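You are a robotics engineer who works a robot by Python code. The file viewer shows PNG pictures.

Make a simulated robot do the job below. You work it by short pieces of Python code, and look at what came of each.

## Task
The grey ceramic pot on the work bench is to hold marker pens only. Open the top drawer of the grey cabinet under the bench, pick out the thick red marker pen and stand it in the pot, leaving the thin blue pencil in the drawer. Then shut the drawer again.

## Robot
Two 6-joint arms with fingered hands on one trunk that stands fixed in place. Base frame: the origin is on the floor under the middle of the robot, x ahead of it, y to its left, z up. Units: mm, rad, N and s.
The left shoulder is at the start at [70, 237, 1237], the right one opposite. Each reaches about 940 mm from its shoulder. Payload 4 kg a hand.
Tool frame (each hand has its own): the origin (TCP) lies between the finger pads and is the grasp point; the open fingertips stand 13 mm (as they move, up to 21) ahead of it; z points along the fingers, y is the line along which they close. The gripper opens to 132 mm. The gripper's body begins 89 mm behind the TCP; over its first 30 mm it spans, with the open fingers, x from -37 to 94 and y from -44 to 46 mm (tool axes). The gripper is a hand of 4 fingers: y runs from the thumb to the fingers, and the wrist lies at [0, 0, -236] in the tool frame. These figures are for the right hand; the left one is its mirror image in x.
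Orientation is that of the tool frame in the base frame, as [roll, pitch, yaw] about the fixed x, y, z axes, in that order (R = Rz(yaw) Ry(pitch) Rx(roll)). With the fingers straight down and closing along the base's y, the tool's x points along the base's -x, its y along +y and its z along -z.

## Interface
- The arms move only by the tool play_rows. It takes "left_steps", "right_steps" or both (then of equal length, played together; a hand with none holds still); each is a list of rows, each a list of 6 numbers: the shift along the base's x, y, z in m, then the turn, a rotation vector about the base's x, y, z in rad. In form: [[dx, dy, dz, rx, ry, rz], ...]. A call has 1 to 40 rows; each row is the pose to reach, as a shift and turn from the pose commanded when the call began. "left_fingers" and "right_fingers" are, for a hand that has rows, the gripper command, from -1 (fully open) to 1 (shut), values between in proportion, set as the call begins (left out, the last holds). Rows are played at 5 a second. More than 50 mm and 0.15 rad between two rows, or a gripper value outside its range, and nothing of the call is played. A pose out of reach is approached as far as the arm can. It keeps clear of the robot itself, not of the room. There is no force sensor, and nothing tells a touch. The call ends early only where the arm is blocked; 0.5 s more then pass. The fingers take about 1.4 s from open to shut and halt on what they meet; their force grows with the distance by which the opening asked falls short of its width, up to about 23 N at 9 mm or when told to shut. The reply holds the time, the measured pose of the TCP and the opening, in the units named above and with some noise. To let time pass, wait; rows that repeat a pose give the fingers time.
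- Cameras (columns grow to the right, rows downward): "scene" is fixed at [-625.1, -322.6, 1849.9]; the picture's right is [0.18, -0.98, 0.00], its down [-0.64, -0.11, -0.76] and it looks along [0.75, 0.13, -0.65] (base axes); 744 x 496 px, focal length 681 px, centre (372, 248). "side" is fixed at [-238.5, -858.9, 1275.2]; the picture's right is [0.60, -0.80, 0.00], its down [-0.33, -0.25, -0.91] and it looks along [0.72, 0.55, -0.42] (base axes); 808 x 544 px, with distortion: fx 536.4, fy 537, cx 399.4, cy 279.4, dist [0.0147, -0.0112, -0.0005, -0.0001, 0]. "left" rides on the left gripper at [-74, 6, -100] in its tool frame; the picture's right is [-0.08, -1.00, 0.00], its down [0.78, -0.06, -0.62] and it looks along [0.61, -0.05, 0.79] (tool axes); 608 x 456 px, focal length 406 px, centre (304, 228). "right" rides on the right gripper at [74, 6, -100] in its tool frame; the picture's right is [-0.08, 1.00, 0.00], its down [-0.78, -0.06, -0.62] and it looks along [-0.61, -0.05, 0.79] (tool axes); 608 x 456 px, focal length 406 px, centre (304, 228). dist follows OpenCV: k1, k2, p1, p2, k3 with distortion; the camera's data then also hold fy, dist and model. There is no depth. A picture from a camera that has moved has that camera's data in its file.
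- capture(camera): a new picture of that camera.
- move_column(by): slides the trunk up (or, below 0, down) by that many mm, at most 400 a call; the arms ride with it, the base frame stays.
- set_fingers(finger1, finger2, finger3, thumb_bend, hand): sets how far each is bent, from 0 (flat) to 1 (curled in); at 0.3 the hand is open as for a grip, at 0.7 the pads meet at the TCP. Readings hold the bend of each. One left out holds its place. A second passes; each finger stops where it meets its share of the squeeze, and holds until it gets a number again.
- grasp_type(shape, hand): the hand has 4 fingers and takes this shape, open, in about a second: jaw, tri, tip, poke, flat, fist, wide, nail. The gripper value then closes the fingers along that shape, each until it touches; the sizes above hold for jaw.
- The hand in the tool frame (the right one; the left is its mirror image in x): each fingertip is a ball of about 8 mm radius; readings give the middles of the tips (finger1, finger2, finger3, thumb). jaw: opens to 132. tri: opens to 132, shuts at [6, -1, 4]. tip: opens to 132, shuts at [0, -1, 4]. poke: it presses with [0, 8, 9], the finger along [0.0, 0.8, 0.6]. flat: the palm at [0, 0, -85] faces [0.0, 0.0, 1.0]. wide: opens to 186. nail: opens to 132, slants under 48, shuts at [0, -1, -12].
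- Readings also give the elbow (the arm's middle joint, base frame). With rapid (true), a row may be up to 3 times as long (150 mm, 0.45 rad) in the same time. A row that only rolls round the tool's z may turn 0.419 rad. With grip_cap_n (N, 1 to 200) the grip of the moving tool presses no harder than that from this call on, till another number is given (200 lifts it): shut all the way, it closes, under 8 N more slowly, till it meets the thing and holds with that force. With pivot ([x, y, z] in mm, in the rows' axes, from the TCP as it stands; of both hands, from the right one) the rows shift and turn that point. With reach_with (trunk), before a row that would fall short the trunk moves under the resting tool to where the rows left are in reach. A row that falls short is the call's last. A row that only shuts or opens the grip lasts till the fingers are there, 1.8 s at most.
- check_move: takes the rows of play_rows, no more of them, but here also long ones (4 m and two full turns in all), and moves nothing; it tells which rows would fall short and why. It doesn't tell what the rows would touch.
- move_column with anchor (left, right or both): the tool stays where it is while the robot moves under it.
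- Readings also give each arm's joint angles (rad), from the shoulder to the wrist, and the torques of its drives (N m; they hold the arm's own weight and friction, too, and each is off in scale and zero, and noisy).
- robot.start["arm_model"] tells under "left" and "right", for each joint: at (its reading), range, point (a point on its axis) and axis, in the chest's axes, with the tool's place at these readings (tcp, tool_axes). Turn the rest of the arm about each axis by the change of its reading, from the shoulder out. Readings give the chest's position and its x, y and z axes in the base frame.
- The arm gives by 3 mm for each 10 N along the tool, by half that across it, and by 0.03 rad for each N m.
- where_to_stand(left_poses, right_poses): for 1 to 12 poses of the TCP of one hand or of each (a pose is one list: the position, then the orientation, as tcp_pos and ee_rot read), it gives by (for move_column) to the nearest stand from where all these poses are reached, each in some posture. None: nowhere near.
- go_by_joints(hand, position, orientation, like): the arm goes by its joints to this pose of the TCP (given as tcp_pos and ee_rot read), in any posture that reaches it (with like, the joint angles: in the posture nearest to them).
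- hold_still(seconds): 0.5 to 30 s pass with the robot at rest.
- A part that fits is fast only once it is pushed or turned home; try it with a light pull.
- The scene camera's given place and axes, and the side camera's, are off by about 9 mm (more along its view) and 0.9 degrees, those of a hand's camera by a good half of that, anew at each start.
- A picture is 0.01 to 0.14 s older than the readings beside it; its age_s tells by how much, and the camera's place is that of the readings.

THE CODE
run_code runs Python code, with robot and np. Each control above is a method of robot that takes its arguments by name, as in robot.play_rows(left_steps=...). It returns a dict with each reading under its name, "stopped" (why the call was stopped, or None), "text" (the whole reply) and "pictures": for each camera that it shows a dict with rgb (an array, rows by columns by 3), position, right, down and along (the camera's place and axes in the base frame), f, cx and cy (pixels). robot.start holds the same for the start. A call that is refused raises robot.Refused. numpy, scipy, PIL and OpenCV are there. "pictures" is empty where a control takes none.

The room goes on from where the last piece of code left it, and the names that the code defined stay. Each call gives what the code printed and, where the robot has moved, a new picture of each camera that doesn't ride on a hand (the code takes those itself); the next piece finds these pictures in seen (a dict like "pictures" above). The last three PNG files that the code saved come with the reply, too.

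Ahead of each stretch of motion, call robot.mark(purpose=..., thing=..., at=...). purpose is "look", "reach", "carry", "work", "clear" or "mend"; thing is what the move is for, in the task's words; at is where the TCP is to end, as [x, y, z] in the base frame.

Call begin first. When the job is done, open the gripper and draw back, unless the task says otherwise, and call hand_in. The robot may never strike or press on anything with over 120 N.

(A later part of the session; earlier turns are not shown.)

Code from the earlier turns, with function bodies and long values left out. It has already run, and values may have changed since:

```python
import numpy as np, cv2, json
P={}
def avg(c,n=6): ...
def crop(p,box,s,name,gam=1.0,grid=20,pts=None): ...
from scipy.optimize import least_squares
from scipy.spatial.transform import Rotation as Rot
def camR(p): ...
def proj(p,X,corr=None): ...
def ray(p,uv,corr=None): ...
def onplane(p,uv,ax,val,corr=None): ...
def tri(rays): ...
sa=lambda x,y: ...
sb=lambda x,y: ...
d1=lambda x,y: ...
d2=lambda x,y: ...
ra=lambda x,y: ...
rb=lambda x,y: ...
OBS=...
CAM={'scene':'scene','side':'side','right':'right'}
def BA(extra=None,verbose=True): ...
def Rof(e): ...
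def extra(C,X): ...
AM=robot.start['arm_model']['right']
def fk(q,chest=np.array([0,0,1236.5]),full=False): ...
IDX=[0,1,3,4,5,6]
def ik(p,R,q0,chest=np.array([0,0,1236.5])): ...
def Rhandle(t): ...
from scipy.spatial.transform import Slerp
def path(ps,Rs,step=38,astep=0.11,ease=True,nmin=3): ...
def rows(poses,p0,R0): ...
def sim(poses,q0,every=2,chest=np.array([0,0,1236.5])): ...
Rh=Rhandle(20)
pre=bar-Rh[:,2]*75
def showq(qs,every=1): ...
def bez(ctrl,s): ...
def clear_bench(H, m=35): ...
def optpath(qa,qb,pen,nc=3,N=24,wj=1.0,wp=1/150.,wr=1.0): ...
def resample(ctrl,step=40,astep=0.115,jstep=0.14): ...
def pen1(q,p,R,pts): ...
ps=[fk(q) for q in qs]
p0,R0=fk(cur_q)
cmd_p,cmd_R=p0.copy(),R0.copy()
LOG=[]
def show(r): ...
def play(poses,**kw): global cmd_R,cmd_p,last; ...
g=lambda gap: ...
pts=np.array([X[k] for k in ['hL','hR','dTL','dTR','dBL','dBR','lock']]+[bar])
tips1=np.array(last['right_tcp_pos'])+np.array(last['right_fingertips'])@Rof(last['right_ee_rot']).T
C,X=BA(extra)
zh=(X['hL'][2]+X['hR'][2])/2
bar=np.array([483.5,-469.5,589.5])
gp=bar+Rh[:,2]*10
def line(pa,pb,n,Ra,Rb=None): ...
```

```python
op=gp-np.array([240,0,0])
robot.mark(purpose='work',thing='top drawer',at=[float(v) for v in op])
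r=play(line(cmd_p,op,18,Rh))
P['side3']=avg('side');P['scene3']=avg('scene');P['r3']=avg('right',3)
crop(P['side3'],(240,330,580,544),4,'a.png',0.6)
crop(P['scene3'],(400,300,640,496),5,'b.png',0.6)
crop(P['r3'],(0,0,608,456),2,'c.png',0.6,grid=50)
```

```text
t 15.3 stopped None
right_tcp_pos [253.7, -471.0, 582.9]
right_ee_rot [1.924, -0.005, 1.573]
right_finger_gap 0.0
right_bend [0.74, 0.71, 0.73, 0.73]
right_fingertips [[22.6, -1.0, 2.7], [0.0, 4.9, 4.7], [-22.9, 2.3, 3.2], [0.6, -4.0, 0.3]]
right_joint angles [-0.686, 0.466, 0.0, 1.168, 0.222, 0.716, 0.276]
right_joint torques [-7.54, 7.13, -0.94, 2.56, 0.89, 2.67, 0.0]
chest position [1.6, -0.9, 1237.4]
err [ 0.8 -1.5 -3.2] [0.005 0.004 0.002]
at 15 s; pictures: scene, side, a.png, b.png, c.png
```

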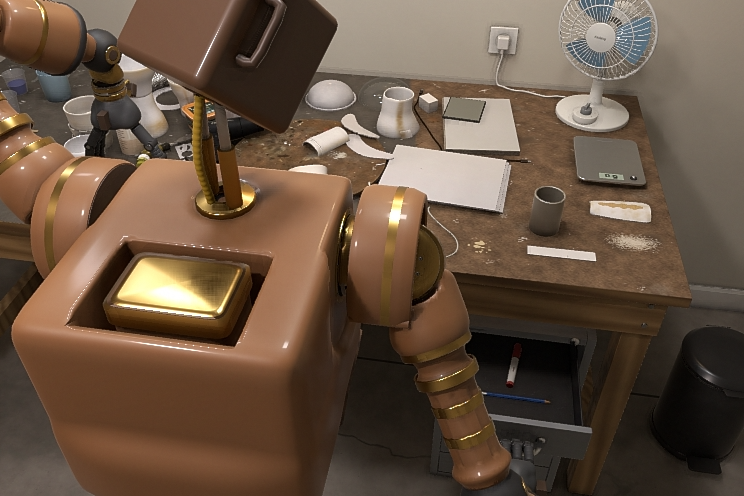

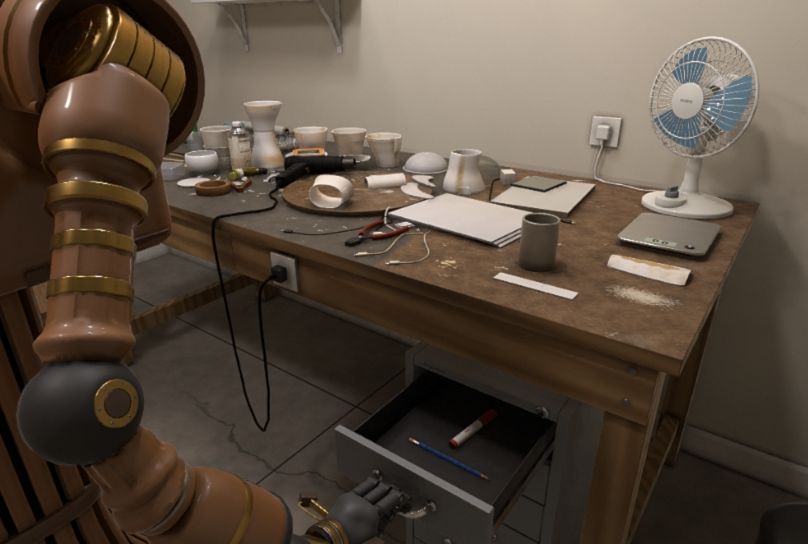

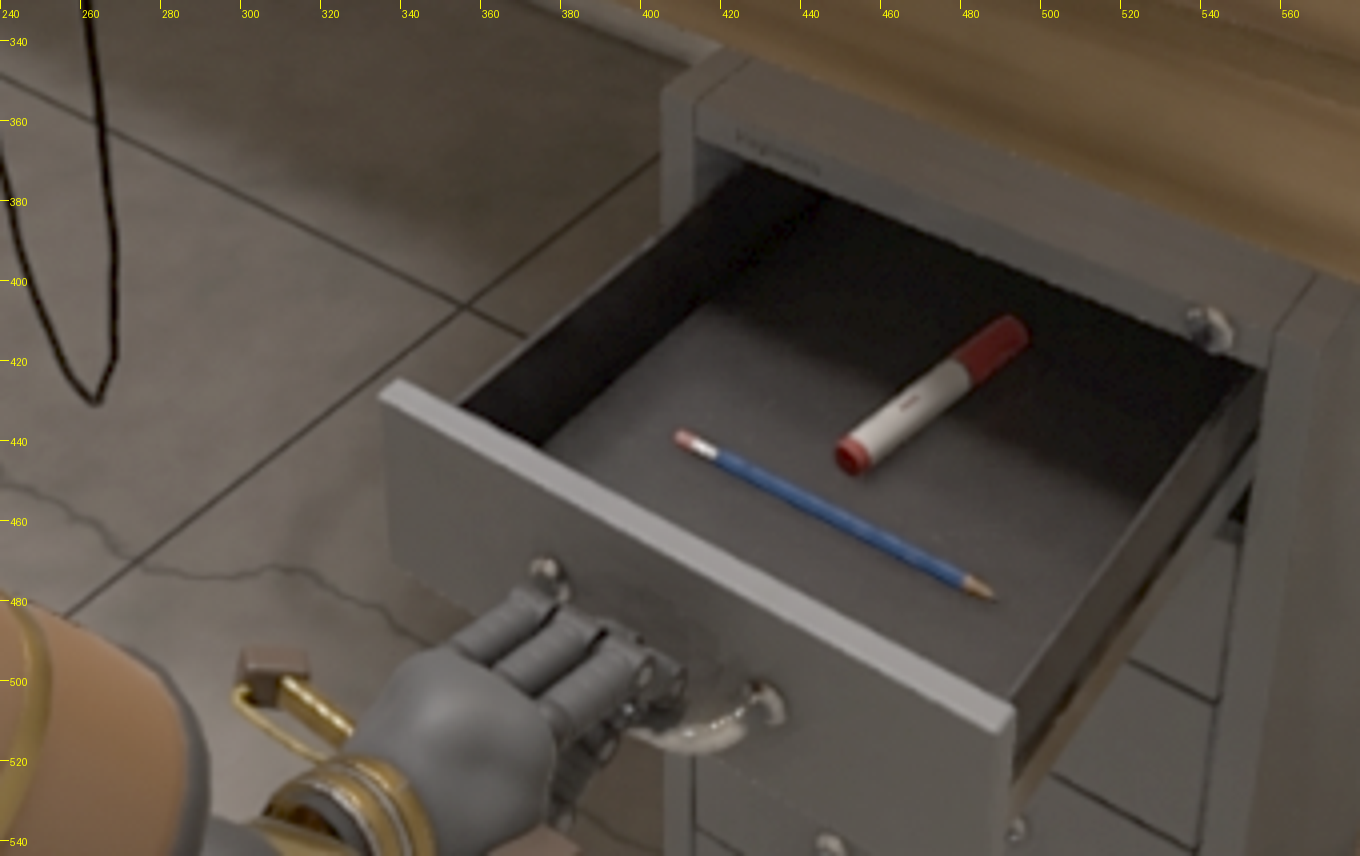

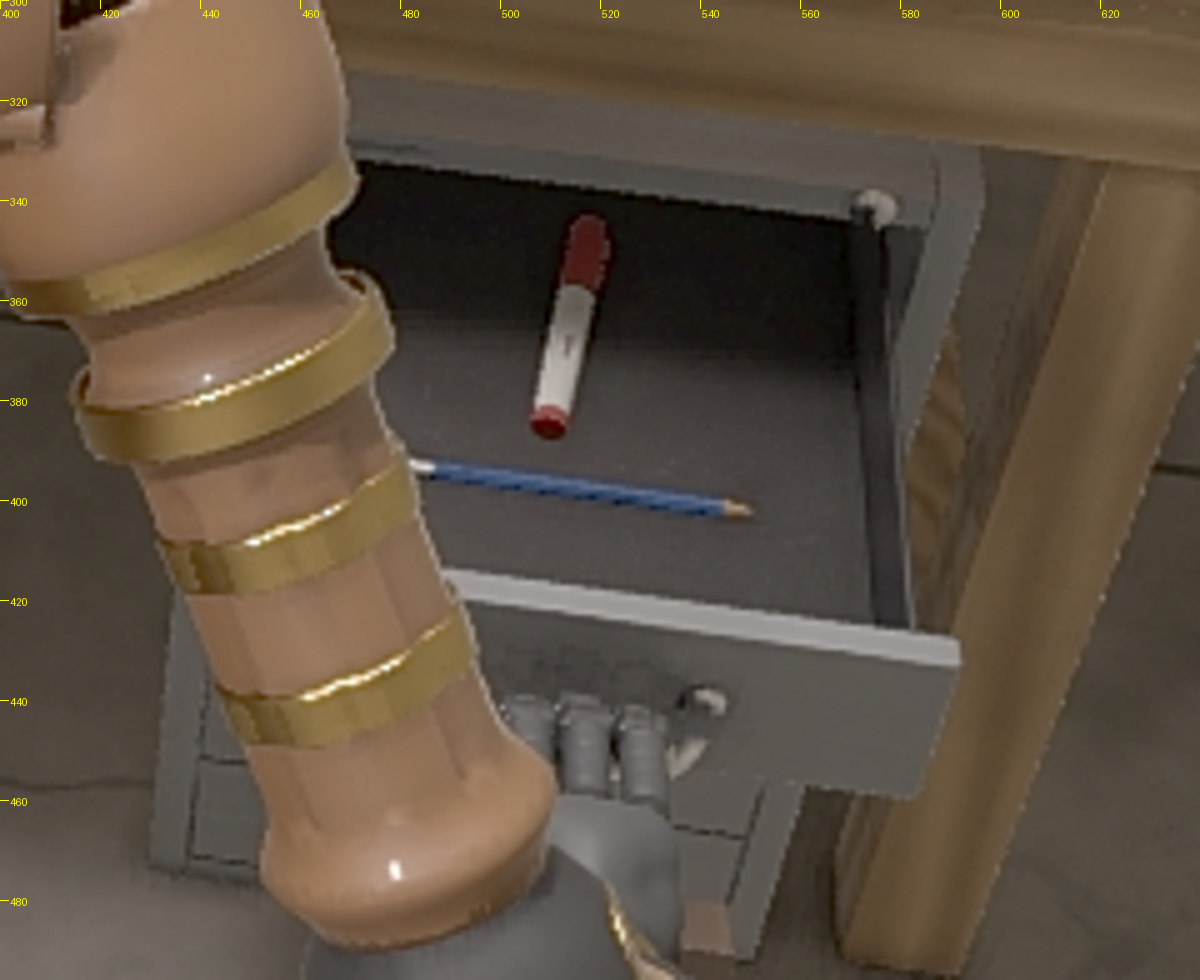

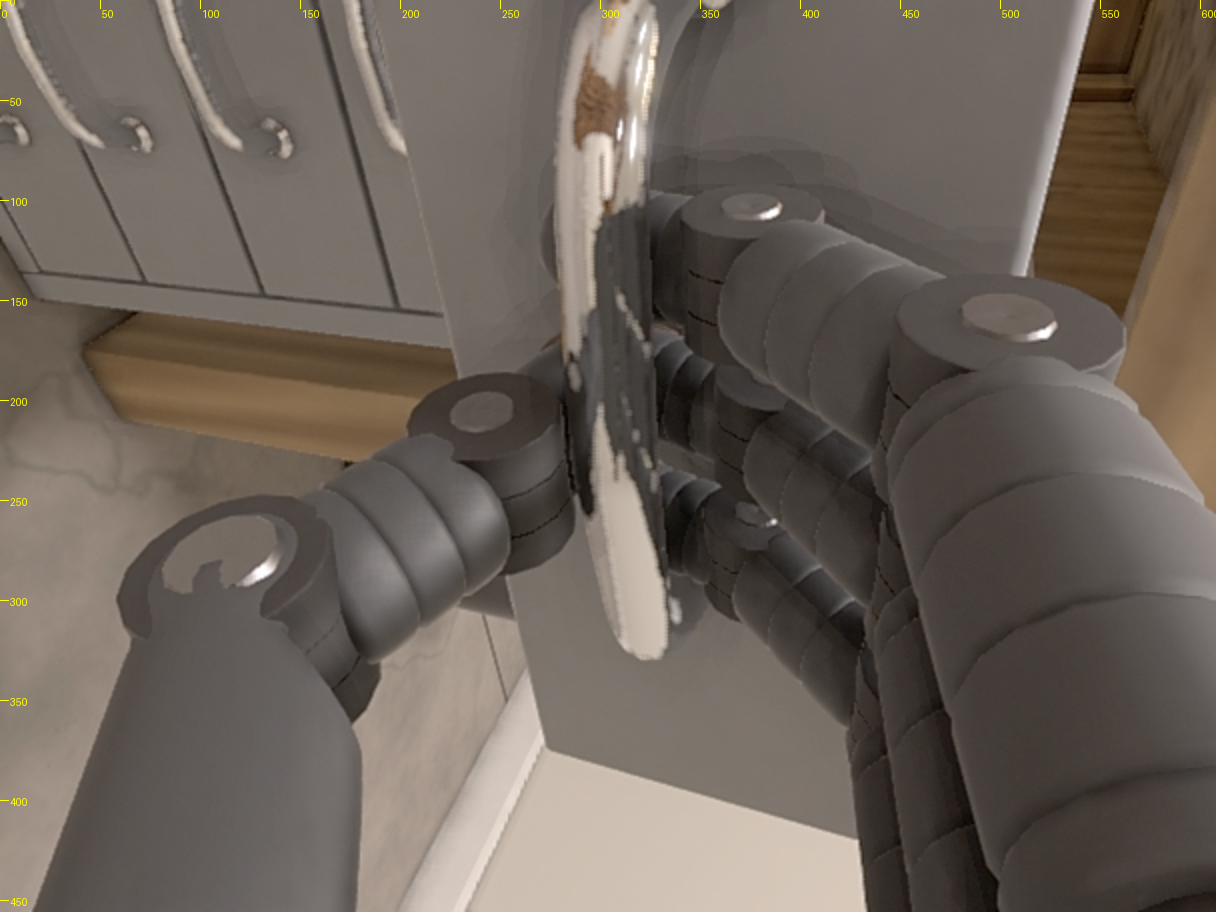

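```python
S=lambda x,y:ray(P['side'],(240+x/4,330+y/4),C['side']); T=lambda x,y:ray(P['scene'],(400+x/5,300+y/5),C['scene'])
for n,a,b in [('tail',S(850,460),T(548,425)),('cap end',S(1015,329),T(591,226)),('cap joint',S(962,370),T(577,294)),('pencil tip',S(998,600),T(757,513)),('pencil ferrule',S(716,457),T(432,469)),('front top right',S(1002,732),T(960,666)),('front top right back',S(1015,712),T(958,642))]:
    x=tri([a,b]);print(n,np.round(x,1),np.round(np.linalg.norm(np.cross(x-a[0],a[1])),1))
for o in [S(460,405),S(700,305),S(1140,500),S(1015,695)]:
    t,d=o;print([np.round(t+d*(y-t[1])/d[1]) for y in (-330,-610)])
```

```text
tail [ 446.4 -461.   556.6] 0.0
cap end [ 576.8 -479.4  558.8] 0.4
cap joint [ 531.2 -473.4  558.8] 1.2
pencil tip [ 413.8 -558.9  553.3] 0.1
pencil ferrule [ 410.7 -407.6  555.8] 0.3
front top right [ 282.3 -626.1  636.4] 0.5
front top right back [ 293.3 -625.8  637.1] 0.0
[array([ 316., -330.,  613.]), array([  23., -610.,  961.])]
[array([ 505., -330.,  550.]), array([ 114., -610.,  931.])]
[array([1174., -330.,  -90.]), array([ 436., -610.,  623.])]
[array([ 948., -330., -126.]), array([ 327., -610.,  606.])]
at 15 s; pictures: none, as the robot has not moved
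```

```python
def Rdown(yaw,a=0,sgn=1):
    # marker axis heading yaw; tool tilted forward by a; sgn=1: camera toward the robot
    a=np.radians(a);Rz=Rot.from_euler('z',yaw,degrees=True).as_matrix()
    z=np.array([np.sin(a),0,-np.cos(a)]);x=sgn*np.array([-np.cos(a),0,-np.sin(a)])
    return Rz@np.array([x,np.cross(z,x),z]).T
def Rpot(yaw,t=0):
    t=np.radians(t);Rz=Rot.from_euler('z',yaw,degrees=True).as_matrix()
    z=np.array([np.cos(t),0,-np.sin(t)]);x=np.array([np.sin(t),0,np.cos(t)])
    return Rz@np.array([x,np.cross(z,x),z]).T
qn=np.array(last['right_joint angles'])
for pull in (50,70):
  for a in (0,8):
    for q0 in ([0,.5,0,1.4,0,-1,-1.5],[0,.5,0,1.4,-2.5,1,1.0],[0,.5,0,1.4,2.5,1,-1.0]):
        q,e=ik(np.array([478-pull,-465.5,562]),Rdown(-8,a),q0);pts=fk(q,full=True)[2]
        print(pull,a,np.round(q,2),round(e,3),np.round(pts[3]),np.round(pts[5]))
for yaw in (-20,0,20,40,60):
    for q0 in ([0,.5,0,1.8,0,.5,1.5],[0,.5,0,1.8,0,-.5,1.5]):
        q,e=ik(np.array([678,-496,990.]),Rpot(yaw,5),q0);pts=fk(q,full=True)[2]
        print(yaw,np.round(q,2),round(e,3),np.round(pts[3]),np.round(pts[5]))
```

```text
50 0 [ 0.04  0.47  0.    1.21  0.49 -1.29 -1.6 ] 0.0 [ 114. -398.  919.] [ 428. -466.  798.]
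50 0 [ 0.04  0.47  0.    1.21 -2.65  1.29  1.55] 0.0 [ 114. -398.  918.] [ 428. -465.  798.]
50 0 [0.04 0.47 0.   1.21 3.63 1.29 1.55] 0.0 [ 114. -398.  918.] [ 428. -465.  798.]
50 8 [-0.07  0.49  0.    1.32  0.51 -1.14 -1.55] 0.0 [  80. -406.  920.] [ 395. -461.  796.]
50 8 [-0.07  0.49  0.    1.32 -2.63  1.14  1.59] 0.0 [  80. -406.  920.] [ 395. -461.  796.]
50 8 [-0.07  0.49  0.    1.32  0.51 -1.14 -1.55] 0.0 [  80. -406.  920.] [ 395. -461.  796.]
70 0 [-0.03  0.49  0.    1.28  0.51 -1.29 -1.57] 0.0 [  93. -405.  920.] [ 408. -466.  798.]
70 0 [-0.03  0.49  0.    1.28 -2.63  1.29  1.57] 0.0 [  93. -405.  920.] [ 408. -465.  798.]
70 0 [-0.03  0.49  0.    1.28  3.65  1.29  1.57] 0.0 [  93. -405.  920.] [ 408. -465.  798.]
70 8 [-0.13  0.51  0.    1.37  0.53 -1.13 -1.53] 0.0 [  61. -413.  923.] [ 375. -461.  796.]
70 8 [-0.13  0.51  0.    1.37 -2.61  1.13  1.61] 0.0 [  61. -413.  923.] [ 375. -461.  796.]
70 8 [-1.8   2.63  0.    1.37  2.26  0.21 -1.04] 0.0 [ 367. -413. 1135.] [ 376. -461.  796.]
-20 [ 0.07  0.62  0.    1.81  2.79  0.6  -0.63] 0.0 [ 121. -444.  947.] [ 457. -415. 1010.]
-20 [ 0.07  0.62  0.    1.81 -0.35 -0.6   2.51] 0.0 [ 121. -444.  947.] [ 457. -415. 1011.]
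0 [-0.    0.86  0.    1.71  0.32 -0.2   2.11] 0.0 [ 100. -508. 1002.] [ 443. -496. 1011.]
0 [-0.    0.86  0.    1.71  0.32 -0.2   2.11] 0.0 [ 100. -508. 1002.] [ 443. -496. 1011.]
20 [ 0.08  0.92  0.    1.46  2.25 -0.45  0.22] 0.0 [ 118. -523. 1024.] [ 457. -577. 1011.]
20 [ 0.08  0.92  0.    1.46  2.25 -0.45  0.22] 0.0 [ 118. -523. 1024.] [ 457. -577. 1011.]
40 [ 0.38  0.84  0.    1.07 -0.92  1.07  3.21] 0.0 [ 186. -504. 1026.] [ 498. -647. 1011.]
40 [ 0.38  0.84  0.    1.07  2.23 -1.07  0.07] 0.0 [ 187. -504. 1026.] [ 498. -647. 1011.]
60 [ 1.02  0.71  0.    0.18 -1.35  1.72  2.88] 0.029 [ 317. -471. 1122.] [ 554. -695. 1014.]
60 [ 1.02  0.71  0.    0.18  1.79 -1.72 -0.26] 0.029 [ 317. -471. 1123.] [ 554. -695. 1013.]
at 15 s; pictures: none, as the robot has not moved
```

```python
op2=op-np.array([60,0,0])
robot.mark(purpose='work',thing='top drawer',at=[float(v) for v in op2])
r=play(line(cmd_p,op2,9,Rh))
P['side4']=avg('side');P['scene4']=avg('scene');P['r4']=avg('right',3)
crop(P['side4'],(240,330,580,544),4,'a.png',0.6)
crop(P['scene4'],(400,300,640,496),5,'b.png',0.6)
crop(P['r4'],(0,0,608,456),2,'c.png',0.6,grid=50)
```

```text
t 17.5 stopped None
right_tcp_pos [192.7, -471.3, 583.1]
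right_ee_rot [1.924, -0.007, 1.572]
right_finger_gap 0.0
right_bend [0.74, 0.71, 0.73, 0.73]
right_fingertips [[22.6, -1.0, 2.7], [0.0, 4.9, 4.7], [-22.9, 2.3, 3.2], [0.6, -4.0, 0.3]]
right_joint angles [-0.768, 0.454, 0.0, 1.127, 0.239, 0.836, 0.262]
right_joint torques [-9.48, 6.63, -1.18, 1.73, 0.63, 3.04, 0.15]
chest position [1.5, -0.9, 1237.4]
err [-0.2 -1.8 -3. ] [0.007 0.004 0.001]
at 18 s; pictures: scene, side, a.png, b.png, c.png
```

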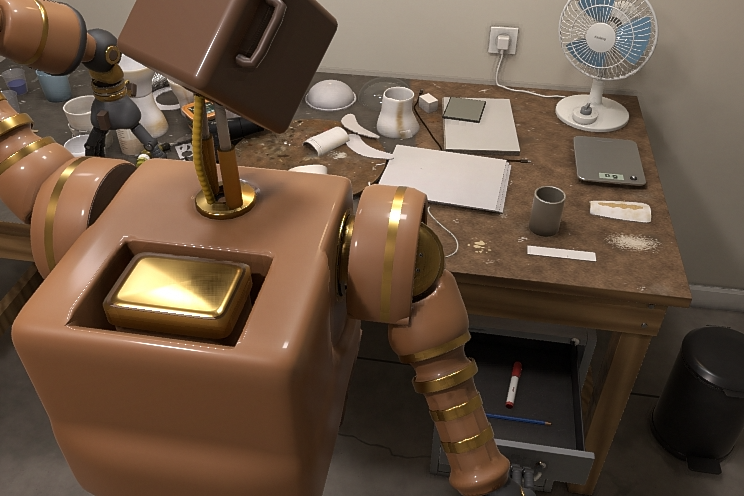

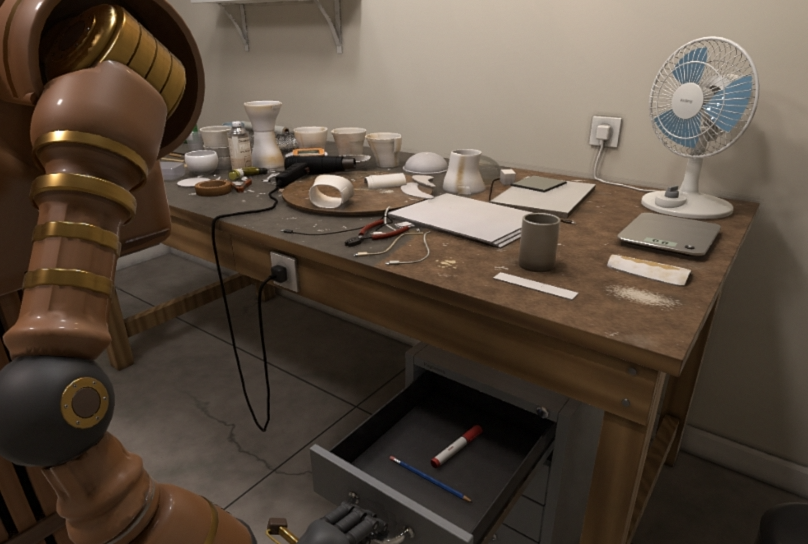

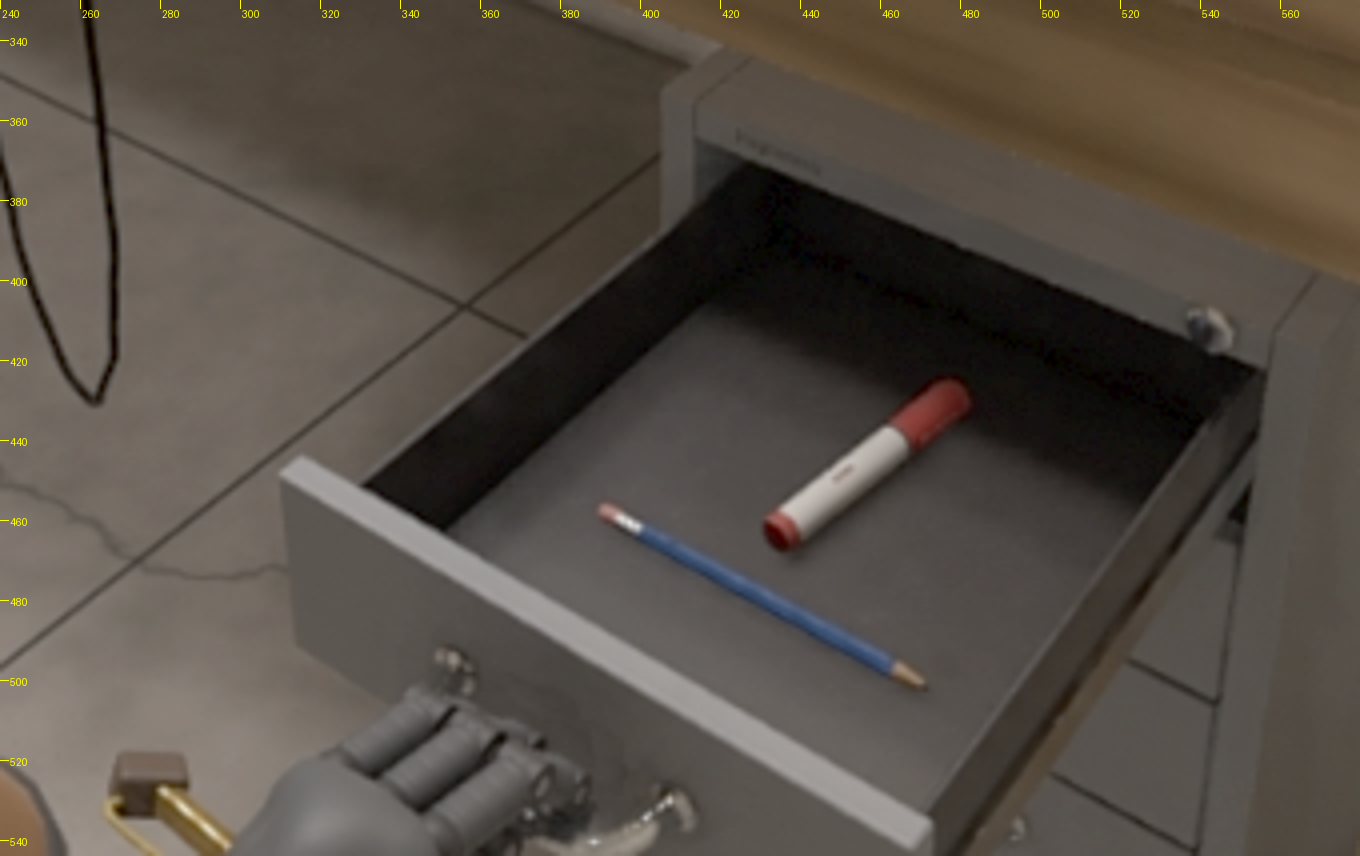

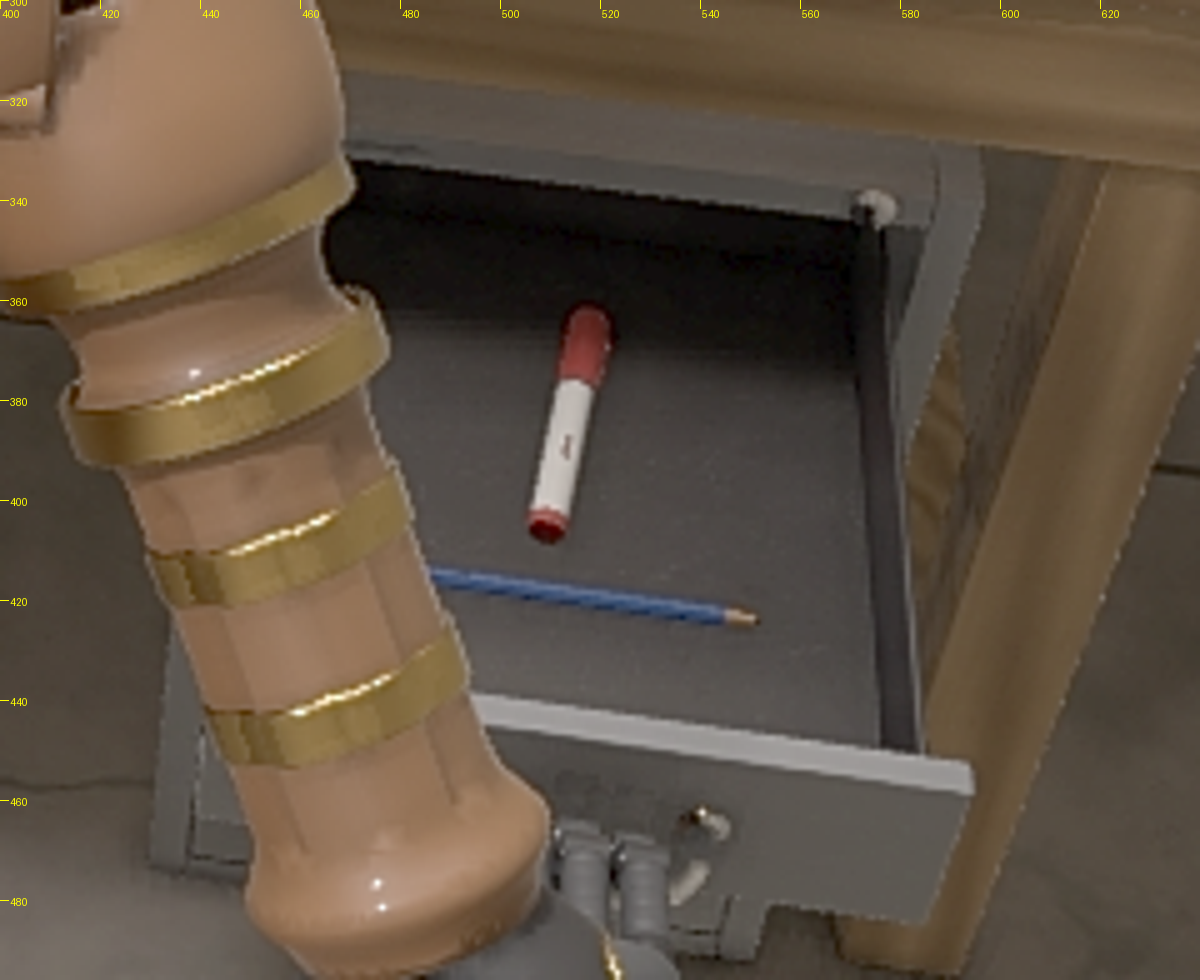

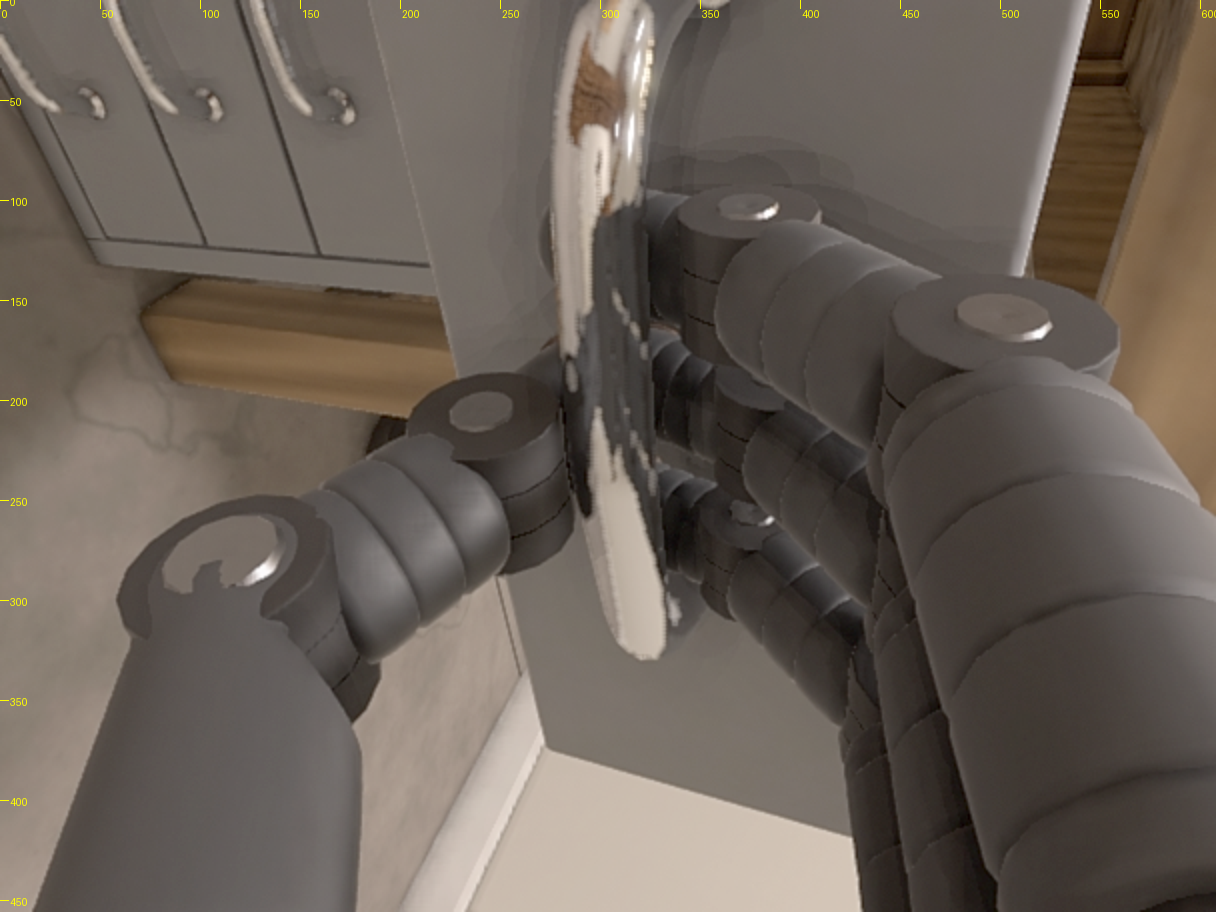

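```python
M={}
for n,a,b in [('tail',S(778,535),T(547,530)),('cap',S(955,393),T(590,317)),('joint',S(899,436),T(577,386)),('pencil tip',S(928,688),T(762,621)),('front',S(918,848),T(974,795))]:
    x=tri([a,b]);M[n]=x;print(n,np.round(x,1),np.round(np.linalg.norm(np.cross(x-a[0],a[1])),1))
u=M['cap']-M['tail'];u[2]=0;u/=np.linalg.norm(u);yawm=np.degrees(np.arctan2(u[1],u[0]));print(yawm)
Rg=Rdown(yawm,2)
above=M['tail']+u*34;above[2]=640
back=op2-Rh[:,2]*38
q_back,_=ik(back,Rh,last['right_joint angles'])
q_above,e=ik(above,Rg,[-0.03,0.49,0,1.28,0.51,-1.29,-1.57]);print(q_above,e)
HS=np.array([[x,y,z] for x in(-33,33) for (y,z) in((-42,12),(40,13),(-70,-35),(70,-35),(-50,-100),(55,-100))]+[[94,y,z] for y in(-20,30) for z in(-85,-125)]+[[-68,0,-100],[-68,0,-135]])
def box_pen(H,lo,hi):
    d=np.minimum(H-np.array(lo),np.array(hi)-H).min(1);return np.maximum(0,d)
def pen2(q,p,R,pts):
    H=p+HS@R.T
    return np.r_[box_pen(H,[195,-700,300],[285,-250,672]),box_pen(H,[165,-700,300],[285,-250,610]),box_pen(H,[195,-700,300],[600,-250,620]),box_pen(H,[495,-700,300],[900,-250,900])]*0.05
ctrl=optpath(q_back,q_above,pen2,nc=4,N=30)
qs=resample(ctrl)
def showq2(qs,HS=HS):
    for i,q in enumerate(qs):
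        p,R,pts=fk(q,full=True);H=p+HS@R.T
        m=(H[:,0]>205)&(H[:,0]<250)
        print(i,np.round(q,2),np.round(p),'z',np.round(R[:,2],2),'xmax',round(H[:,0].max()),'zmin',round(H[:,2].min()),'over front',round(H[m,2].min()) if m.any() else None)
showq2(qs)
ps=line(op2,back,3,Rh)+[fk(q) for q in qs[1:]]
print(robot.check_move(right_steps=rows(ps,cmd_p,cmd_R))['text'])
```

```text
tail [ 383.  -461.8  558.7] 0.2
cap [ 514.7 -479.5  559.9] 0.1
joint [ 469.5 -473.9  561.1] 0.4
pencil tip [ 351.5 -559.4  554.9] 0.2
front [ 219.5 -627.2  638. ] 1.1
-7.659858097910207
[-0.09627963  0.61099064  0.          1.5447629   0.60836388 -1.41882066 -1.45133582] 2.910956956947937e-12
0 [-0.87  0.5   0.    1.18  0.3   0.88  0.21] [ 160. -481.  606.] z [ 0.94  0.01 -0.34] xmax 186 zmin 551 over front None
1 [-0.9   0.57  0.    1.2   0.33  0.87  0.17] [ 162. -506.  618.] z [ 0.93  0.02 -0.36] xmax 190 zmin 563 over front None
2 [-0.93  0.66  0.    1.2   0.38  0.86  0.12] [ 163. -542.  631.] z [ 0.92  0.03 -0.39] xmax 194 zmin 576 over front None
3 [-0.96  0.74  0.    1.19  0.42  0.84  0.06] [ 165. -576.  642.] z [ 0.9   0.03 -0.43] xmax 198 zmin 588 over front None
4 [-0.98  0.82  0.    1.18  0.46  0.82  0.01] [ 171. -608.  652.] z [ 0.88  0.03 -0.47] xmax 207 zmin 600 over front 690
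5 [-1.    0.9   0.    1.17  0.5   0.79 -0.05] [ 182. -637.  661.] z [ 0.86  0.02 -0.51] xmax 219 zmin 609 over front 698
6 [-1.01  0.97  0.    1.17  0.54  0.74 -0.12] [ 197. -662.  669.] z [ 0.84  0.01 -0.54] xmax 236 zmin 618 over front 673
7 [-1.01  1.03  0.    1.18  0.57  0.67 -0.19] [ 217. -682.  675.] z [ 0.82 -0.01 -0.58] xmax 257 zmin 625 over front 661
8 [-1.    1.09  0.    1.21  0.61  0.58 -0.27] [ 242. -695.  680.] z [ 0.79 -0.03 -0.61] xmax 284 zmin 631 over front 631
9 [-0.98  1.14  0.    1.25  0.63  0.46 -0.36] [ 271. -698.  680.] z [ 0.76 -0.05 -0.65] xmax 314 zmin 634 over front 634
10 [-0.94  1.16  0.    1.31  0.65  0.33 -0.44] [ 298. -691.  679.] z [ 0.73 -0.07 -0.68] xmax 343 zmin 634 over front 656
11 [-0.89  1.17  0.    1.37  0.67  0.19 -0.52] [ 321. -678.  676.] z [ 0.69 -0.09 -0.71] xmax 366 zmin 634 over front 659
12 [-0.84  1.16  0.    1.43  0.67  0.06 -0.59] [ 340. -661.  674.] z [ 0.66 -0.1  -0.74] xmax 386 zmin 634 over front 673
13 [-0.79  1.15  0.    1.49  0.68 -0.07 -0.66] [ 357. -643.  672.] z [ 0.63 -0.11 -0.77] xmax 403 zmin 634 over front 676
14 [-0.73  1.12  0.    1.54  0.68 -0.21 -0.73] [ 370. -624.  671.] z [ 0.59 -0.11 -0.8 ] xmax 417 zmin 635 over front 680
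15 [-0.67  1.09  0.    1.58  0.68 -0.34 -0.81] [ 382. -606.  670.] z [ 0.56 -0.12 -0.82] xmax 428 zmin 637 over front 718
16 [-0.61  1.05  0.    1.62  0.69 -0.47 -0.88] [ 391. -588.  669.] z [ 0.51 -0.12 -0.85] xmax 438 zmin 638 over front 724
17 [-0.54  1.    0.    1.64  0.69 -0.61 -0.95] [ 399. -572.  667.] z [ 0.47 -0.12 -0.88] xmax 445 zmin 639 over front None
18 [-0.47  0.94  0.    1.65  0.69 -0.74 -1.03] [ 404. -557.  664.] z [ 0.41 -0.12 -0.9 ] xmax 450 zmin 638 over front None
19 [-0.4   0.88  0.    1.65  0.69 -0.87 -1.11] [ 407. -541.  658.] z [ 0.35 -0.11 -0.93] xmax 453 zmin 634 over front None
20 [-0.33  0.82  0.    1.63  0.68 -1.01 -1.19] [ 408. -525.  651.] z [ 0.28 -0.09 -0.96] xmax 454 zmin 629 over front None
21 [-0.25  0.75  0.    1.6   0.67 -1.14 -1.28] [ 409. -508.  643.] z [ 0.2  -0.06 -0.98] xmax 453 zmin 623 over front None
22 [-0.18  0.68  0.    1.57  0.65 -1.27 -1.37] [ 410. -488.  637.] z [ 0.12 -0.03 -0.99] xmax 465 zmin 620 over front None
23 [-0.12  0.63  0.    1.55  0.63 -1.37 -1.43] [ 414. -473.  637.] z [ 0.06 -0.01 -1.  ] xmax 475 zmin 622 over front None
24 [-0.1   0.61  0.    1.54  0.61 -1.42 -1.45] [ 417. -466.  640.] z [ 0.03 -0.   -1.  ] xmax 481 zmin 626 over front None
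every row is in reach
right fingertips at the last pose, as now bent (base frame): [[394.0, -464.0, 636.0], [418.0, -462.0, 635.0], [440.0, -468.0, 638.0], [417.0, -471.0, 639.0]]
at 18 s; pictures: scene, side
```

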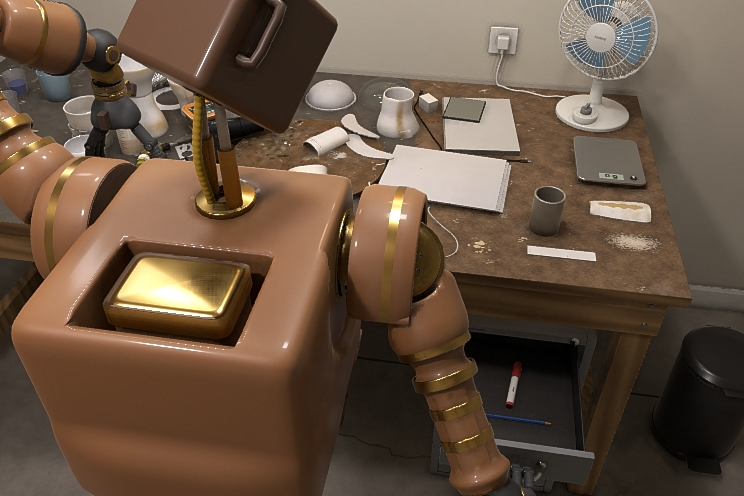

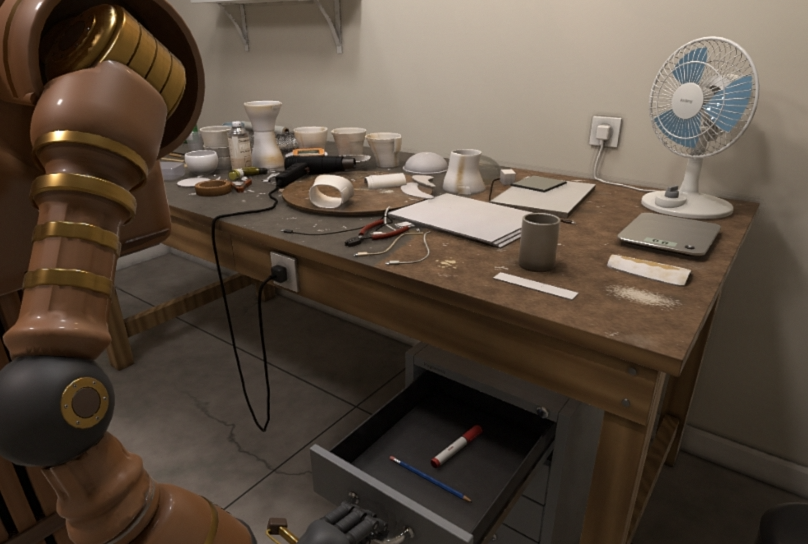

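```python
from scipy.interpolate import PchipInterpolator
def arc(qa,qb,ctrl_pts,wfun=lambda s:s,step=40,astep=0.12,jstep=0.16,ease=(True,True),wvia=None):
    qa=np.array(qa,float);qb=np.array(qb,float)
    s=np.linspace(0,1,120);pp=bez([fk(qa)[0]]+list(ctrl_pts)+[fk(qb)[0]],s)
    L=np.r_[0,np.cumsum(np.linalg.norm(np.diff(pp,axis=0),axis=1))];L/=L[-1]
    W=bez([qa[4:]]+(wvia or [])+[qb[4:]],np.array([wfun(l) for l in L]))
    q=qa.copy();qs=[]
    for p,w in zip(pp,W):
        q=q.copy();q[4:]=w
        def f(v):
            qq=q.copy();qq[[0,1,3]]=v;return fk(qq)[0]-p
        o=least_squares(f,q[[0,1,3]]);q[[0,1,3]]=o.x;qs.append(q)
        assert np.linalg.norm(o.fun)<1,(p,o.fun)
    qs=np.array(qs);F=[fk(q) for q in qs]
    d=[max(np.linalg.norm(b[0]-a[0])/step,Rot.from_matrix(b[1]@a[1].T).magnitude()/astep,np.abs(q2-q1).max()/jstep,1e-6) for a,b,q1,q2 in zip(F[:-1],F[1:],qs[:-1],qs[1:])]
    Ld=np.r_[0,np.cumsum(d)];n=int(np.ceil(Ld[-1]))+sum(ease)
    w=np.ones(n)
    if ease[0]: w[0]=.35;w[1]=.75
    if ease[1]: w[-1]=.35;w[-2]=.75
    t=np.cumsum(w)/w.sum()*Ld[-1]
    return np.array([np.interp(t,Ld,qs[:,j]) for j in range(7)]).T
back=op2-Rh[:,2]*34
q_back,_=ik(back,Rh,last['right_joint angles'])
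qs=arc(q_back,q_above,[[125,-470,630],[150,-470,770],[260,-468,770],[410,-466,720]],step=34,ease=(False,True))
showq2(qs)
ps=[(op2-Rh[:,2]*12,Rh),(back,Rh)]+[fk(q) for q in qs]
print(robot.check_move(right_steps=rows(ps,cmd_p,cmd_R))['text'])
```

```text
Traceback (most recent call last):
  File "code17", line 25, in <module>
    qs=arc(q_back,q_above,[[125,-470,630],[150,-470,770],[260,-468,770],[410,-466,720]],step=34,ease=(False,True))
  File "code17", line 14, in arc
    assert np.linalg.norm(o.fun)<1,(p,o.fun)
           ^^^^^^^^^^^^^^^^^^^^^^^
AssertionError: (array([ 155.54548772, -469.65416778,  670.77633977]), array([ 0.39782927,  0.63384329, -2.6230849 ]))
at 18 s; pictures: none, as the robot has not moved
```

```python
from scipy.interpolate import BSpline
AX=np.array(AM['axis'],float);PT=np.array(AM['point'],float);AT=np.array(AM['at']);RNG=np.array(AM['range'])
def fkv(Q,chest=np.array([0,0,1236.5])):
    n=len(Q);R=np.tile(np.eye(3),(n,1,1));t=np.zeros((n,3));pts=[]
    for i in range(7):
        pts.append(R@PT[i]+t+chest)
        if i==2: continue
        a=AX[i]/np.linalg.norm(AX[i]);Ri=Rot.from_rotvec(np.outer(Q[:,i]-AT[i],a)).as_matrix()
        t=np.einsum('nij,nj->ni',R,PT[i]-Ri@PT[i])+t;R=R@Ri
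    return R@np.array(AM['tcp'])+t+chest,R@np.array(AM['tool_axes']).T,np.array(pts)
def arc(qa,qb,ctrl_pts,step=40,astep=0.12,jstep=0.16,ease=(True,True),nc=10,N=60,pen=None,wr=1.5,qvia=None):
    qa=np.array(qa,float);qb=np.array(qb,float)
    pp=bez([fk(qa)[0]]+list(ctrl_pts)+[fk(qb)[0]],np.linspace(0,1,300))
    L=np.r_[0,np.cumsum(np.linalg.norm(np.diff(pp,axis=0),axis=1))];L/=L[-1]
    s=np.linspace(0,1,N);tgt=np.array([np.interp(s,L,pp[:,j]) for j in range(3)]).T
    kn=np.r_[0,0,0,np.linspace(0,1,nc-2),1,1,1];Bm=lambda s:BSpline(kn,np.eye(nc),3)(s)
    B=Bm(s);c0=bez([qa]+(qvia or [])+[qb],np.linspace(0,1,nc))
    def mk(v):
        c=c0.copy();c[1:-1,IDX]=v.reshape(-1,6);return c
    def f(v):
        Q=B@mk(v);p,R,pts=fkv(Q)
        r=[(p-tgt).ravel()/120,np.diff(Q,axis=0).ravel(),np.diff(Q,2,axis=0).ravel()*6,Rot.from_matrix(R[1:]@R[:-1].transpose(0,2,1)).as_rotvec().ravel()*wr,
           10*np.maximum(0,Q[:,IDX]-RNG[IDX,1]+.05).ravel(),10*np.maximum(0,RNG[IDX,0]+.05-Q[:,IDX]).ravel()]
        if pen: r.append(pen(s,Q,p,R,pts))
        return np.concatenate(r)
    o=least_squares(f,c0[1:-1,IDX].ravel(),max_nfev=60)
    qs=Bm(np.linspace(0,1,300))@mk(o.x);p,R,_=fkv(qs)
    d=np.max([np.linalg.norm(np.diff(p,axis=0),axis=1)/step,Rot.from_matrix(R[1:]@R[:-1].transpose(0,2,1)).magnitude()/astep,np.abs(np.diff(qs,axis=0)).max(1)/jstep],0)
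    Ld=np.r_[0,np.cumsum(d)];n=int(np.ceil(Ld[-1]))+sum(ease)
    w=np.ones(n)
    if ease[0]: w[0]=.35;w[1]=.75
    if ease[1]: w[-1]=.35;w[-2]=.75
    t=np.cumsum(w)/w.sum()*Ld[-1]
    return np.array([np.interp(t,Ld,qs[:,j]) for j in range(7)]).T
qs=arc(q_back,q_above,[[135,-470,630],[150,-470,770],[260,-468,770],[410,-466,720]],step=34,ease=(False,True))
showq2(qs)
ps=[(op2-Rh[:,2]*12,Rh),(back,Rh)]+[fk(q) for q in qs]
print(robot.check_move(right_steps=rows(ps,cmd_p,cmd_R))['text'])
```

```text
0 [-0.94  0.51  0.    1.25  0.32  0.91  0.12] [ 152. -470.  628.] z [ 0.95  0.04 -0.32] xmax 179 zmin 570 over front None
1 [-1.01  0.57  0.    1.34  0.36  0.93  0.01] [ 156. -470.  659.] z [ 0.96  0.08 -0.28] xmax 183 zmin 597 over front None
2 [-1.06  0.65  0.    1.42  0.41  0.95 -0.1 ] [ 168. -470.  687.] z [ 0.96  0.13 -0.25] xmax 195 zmin 622 over front None
3 [-1.09  0.72  0.    1.49  0.46  0.94 -0.21] [ 189. -469.  710.] z [ 0.96  0.18 -0.23] xmax 216 zmin 643 over front 755
4 [-1.1   0.8   0.    1.55  0.5   0.9  -0.33] [ 217. -469.  726.] z [ 0.95  0.22 -0.23] xmax 244 zmin 659 over front 672
5 [-1.1   0.89  0.    1.61  0.56  0.82 -0.43] [ 248. -469.  733.] z [ 0.93  0.26 -0.27] xmax 275 zmin 669 over front 679
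6 [-1.1   0.98  0.    1.66  0.63  0.71 -0.53] [ 274. -468.  734.] z [ 0.9   0.28 -0.33] xmax 303 zmin 675 over front 675
7 [-1.1   1.07  0.    1.7   0.7   0.6  -0.61] [ 297. -468.  732.] z [ 0.86  0.3  -0.41] xmax 328 zmin 678 over front 678
8 [-1.08  1.15  0.    1.74  0.76  0.48 -0.69] [ 317. -467.  726.] z [ 0.81  0.31 -0.49] xmax 350 zmin 674 over front 725
9 [-1.04  1.19  0.    1.77  0.81  0.33 -0.76] [ 335. -467.  719.] z [ 0.77  0.29 -0.58] xmax 370 zmin 669 over front 700
10 [-0.98  1.2   0.    1.8   0.85  0.17 -0.82] [ 350. -466.  712.] z [ 0.72  0.26 -0.65] xmax 386 zmin 665 over front 701
11 [-0.92  1.18  0.    1.82  0.87  0.01 -0.88] [ 362. -465.  706.] z [ 0.67  0.23 -0.7 ] xmax 399 zmin 661 over front 703
12 [-0.84  1.15  0.    1.83  0.88 -0.14 -0.94] [ 371. -465.  701.] z [ 0.63  0.2  -0.76] xmax 410 zmin 658 over front 706
13 [-0.77  1.11  0.    1.84  0.88 -0.3  -1.  ] [ 379. -465.  696.] z [ 0.58  0.16 -0.8 ] xmax 419 zmin 656 over front 741
14 [-0.68  1.05  0.    1.83  0.88 -0.46 -1.05] [ 387. -466.  690.] z [ 0.53  0.13 -0.84] xmax 427 zmin 654 over front 745
15 [-0.6   0.99  0.    1.82  0.86 -0.62 -1.11] [ 394. -467.  684.] z [ 0.47  0.1  -0.88] xmax 435 zmin 651 over front 748
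16 [-0.51  0.92  0.    1.8   0.83 -0.78 -1.18] [ 400. -467.  677.] z [ 0.41  0.07 -0.91] xmax 442 zmin 647 over front None
17 [-0.41  0.84  0.    1.76  0.79 -0.94 -1.24] [ 406. -468.  669.] z [ 0.34  0.05 -0.94] xmax 448 zmin 642 over front None
18 [-0.31  0.77  0.    1.71  0.74 -1.09 -1.31] [ 412. -467.  659.] z [ 0.26  0.03 -0.97] xmax 453 zmin 636 over front None
19 [-0.21  0.69  0.    1.64  0.68 -1.25 -1.38] [ 415. -467.  649.] z [ 0.16  0.01 -0.99] xmax 466 zmin 631 over front None
20 [-0.13  0.63  0.    1.58  0.63 -1.37 -1.43] [ 417. -466.  643.] z [ 0.08 -0.   -1.  ] xmax 476 zmin 628 over front None
21 [-0.1   0.61  0.    1.54  0.61 -1.42 -1.45] [ 417. -466.  640.] z [ 0.03 -0.   -1.  ] xmax 481 zmin 626 over front None
every row is in reach
right fingertips at the last pose, as now bent (base frame): [[394.0, -464.0, 636.0], [418.0, -462.0, 635.0], [440.0, -468.0, 638.0], [417.0, -471.0, 639.0]]
at 18 s; pictures: scene, side
```

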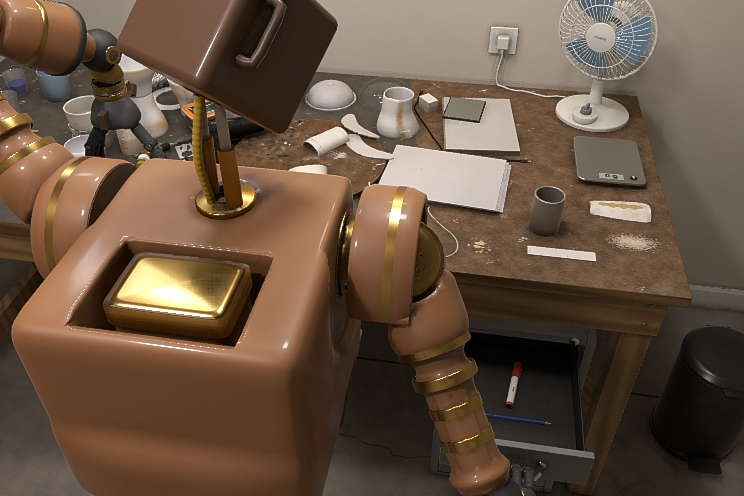

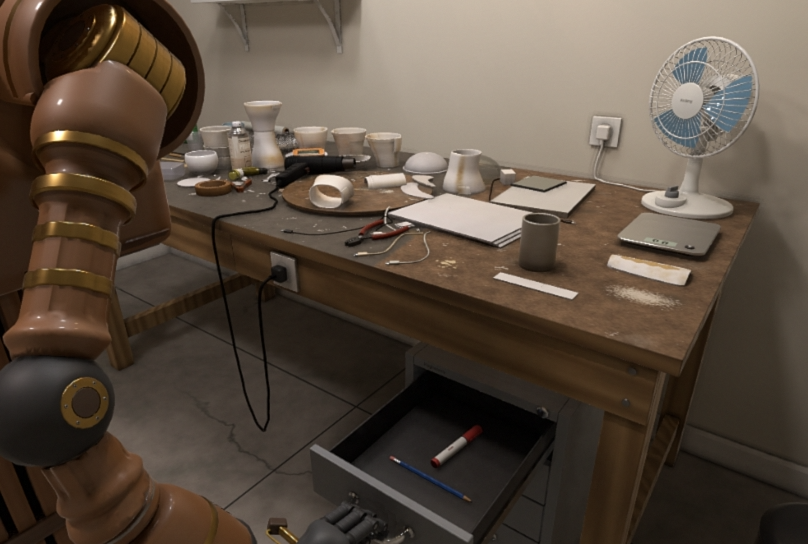

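```python
robot.mark(purpose='clear',thing='top drawer handle',at=[float(v) for v in op2])
r=play([(op2,Rh)],right_fingers=g(46))
robot.mark(purpose='reach',thing='red marker pen',at=[float(v) for v in above])
r=play(ps)
P['side5']=avg('side');P['scene5']=avg('scene');P['r5']=avg('right')
tips5=np.array(last['right_tcp_pos'])+np.array(last['right_fingertips'])@Rof(last['right_ee_rot']).T
crop(P['side5'],(240,230,580,544),3,'a.png',0.6)
crop(P['r5'],(0,0,608,456),2,'c.png',0.6,grid=50,pts=proj(P['r5'],np.vstack([M['tail'],M['cap'],M['joint'],M['pencil tip'],tips5]),C['right']))
```

```text
t 19.1 stopped None
right_tcp_pos [192.6, -470.0, 585.9]
right_ee_rot [1.922, -0.005, 1.573]
right_finger_gap 46.2
right_bend [0.57, 0.56, 0.56, 0.56]
right_fingertips [[22.8, 30.8, 5.5], [0.3, 29.6, 5.0], [-22.9, 30.8, 5.4], [0.3, -33.3, 2.9]]
right_joint angles [-0.777, 0.459, 0.0, 1.14, 0.244, 0.833, 0.258]
right_joint torques [-9.44, 5.39, -0.94, 0.57, 0.36, 1.09, 0.05]
chest position [-0.2, 1.0, 1237.6]
err [-0.3 -0.5 -0.2] [0.005 0.002 0.002]
t 24.3 stopped None
right_tcp_pos [417.3, -468.0, 639.3]
right_ee_rot [3.137, 0.037, 3.003]
right_finger_gap 46.6
right_bend [0.56, 0.56, 0.56, 0.56]
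right_fingertips [[23.3, 31.4, 4.8], [-0.2, 31.5, 5.2], [-22.9, 30.8, 5.4], [0.3, -33.3, 2.9]]
right_joint angles [-0.098, 0.616, 0.0, 1.541, 0.616, -1.414, -1.449]
right_joint torques [7.98, 8.93, -0.91, 4.75, 0.12, 0.1, 0.08]
chest position [-0.1, 1.0, 1237.6]
err [ 0.6 -1.7 -0.7] [ 0.004 -0.003 -0.005]
at 24 s; pictures: scene, side, a.png, c.png
```

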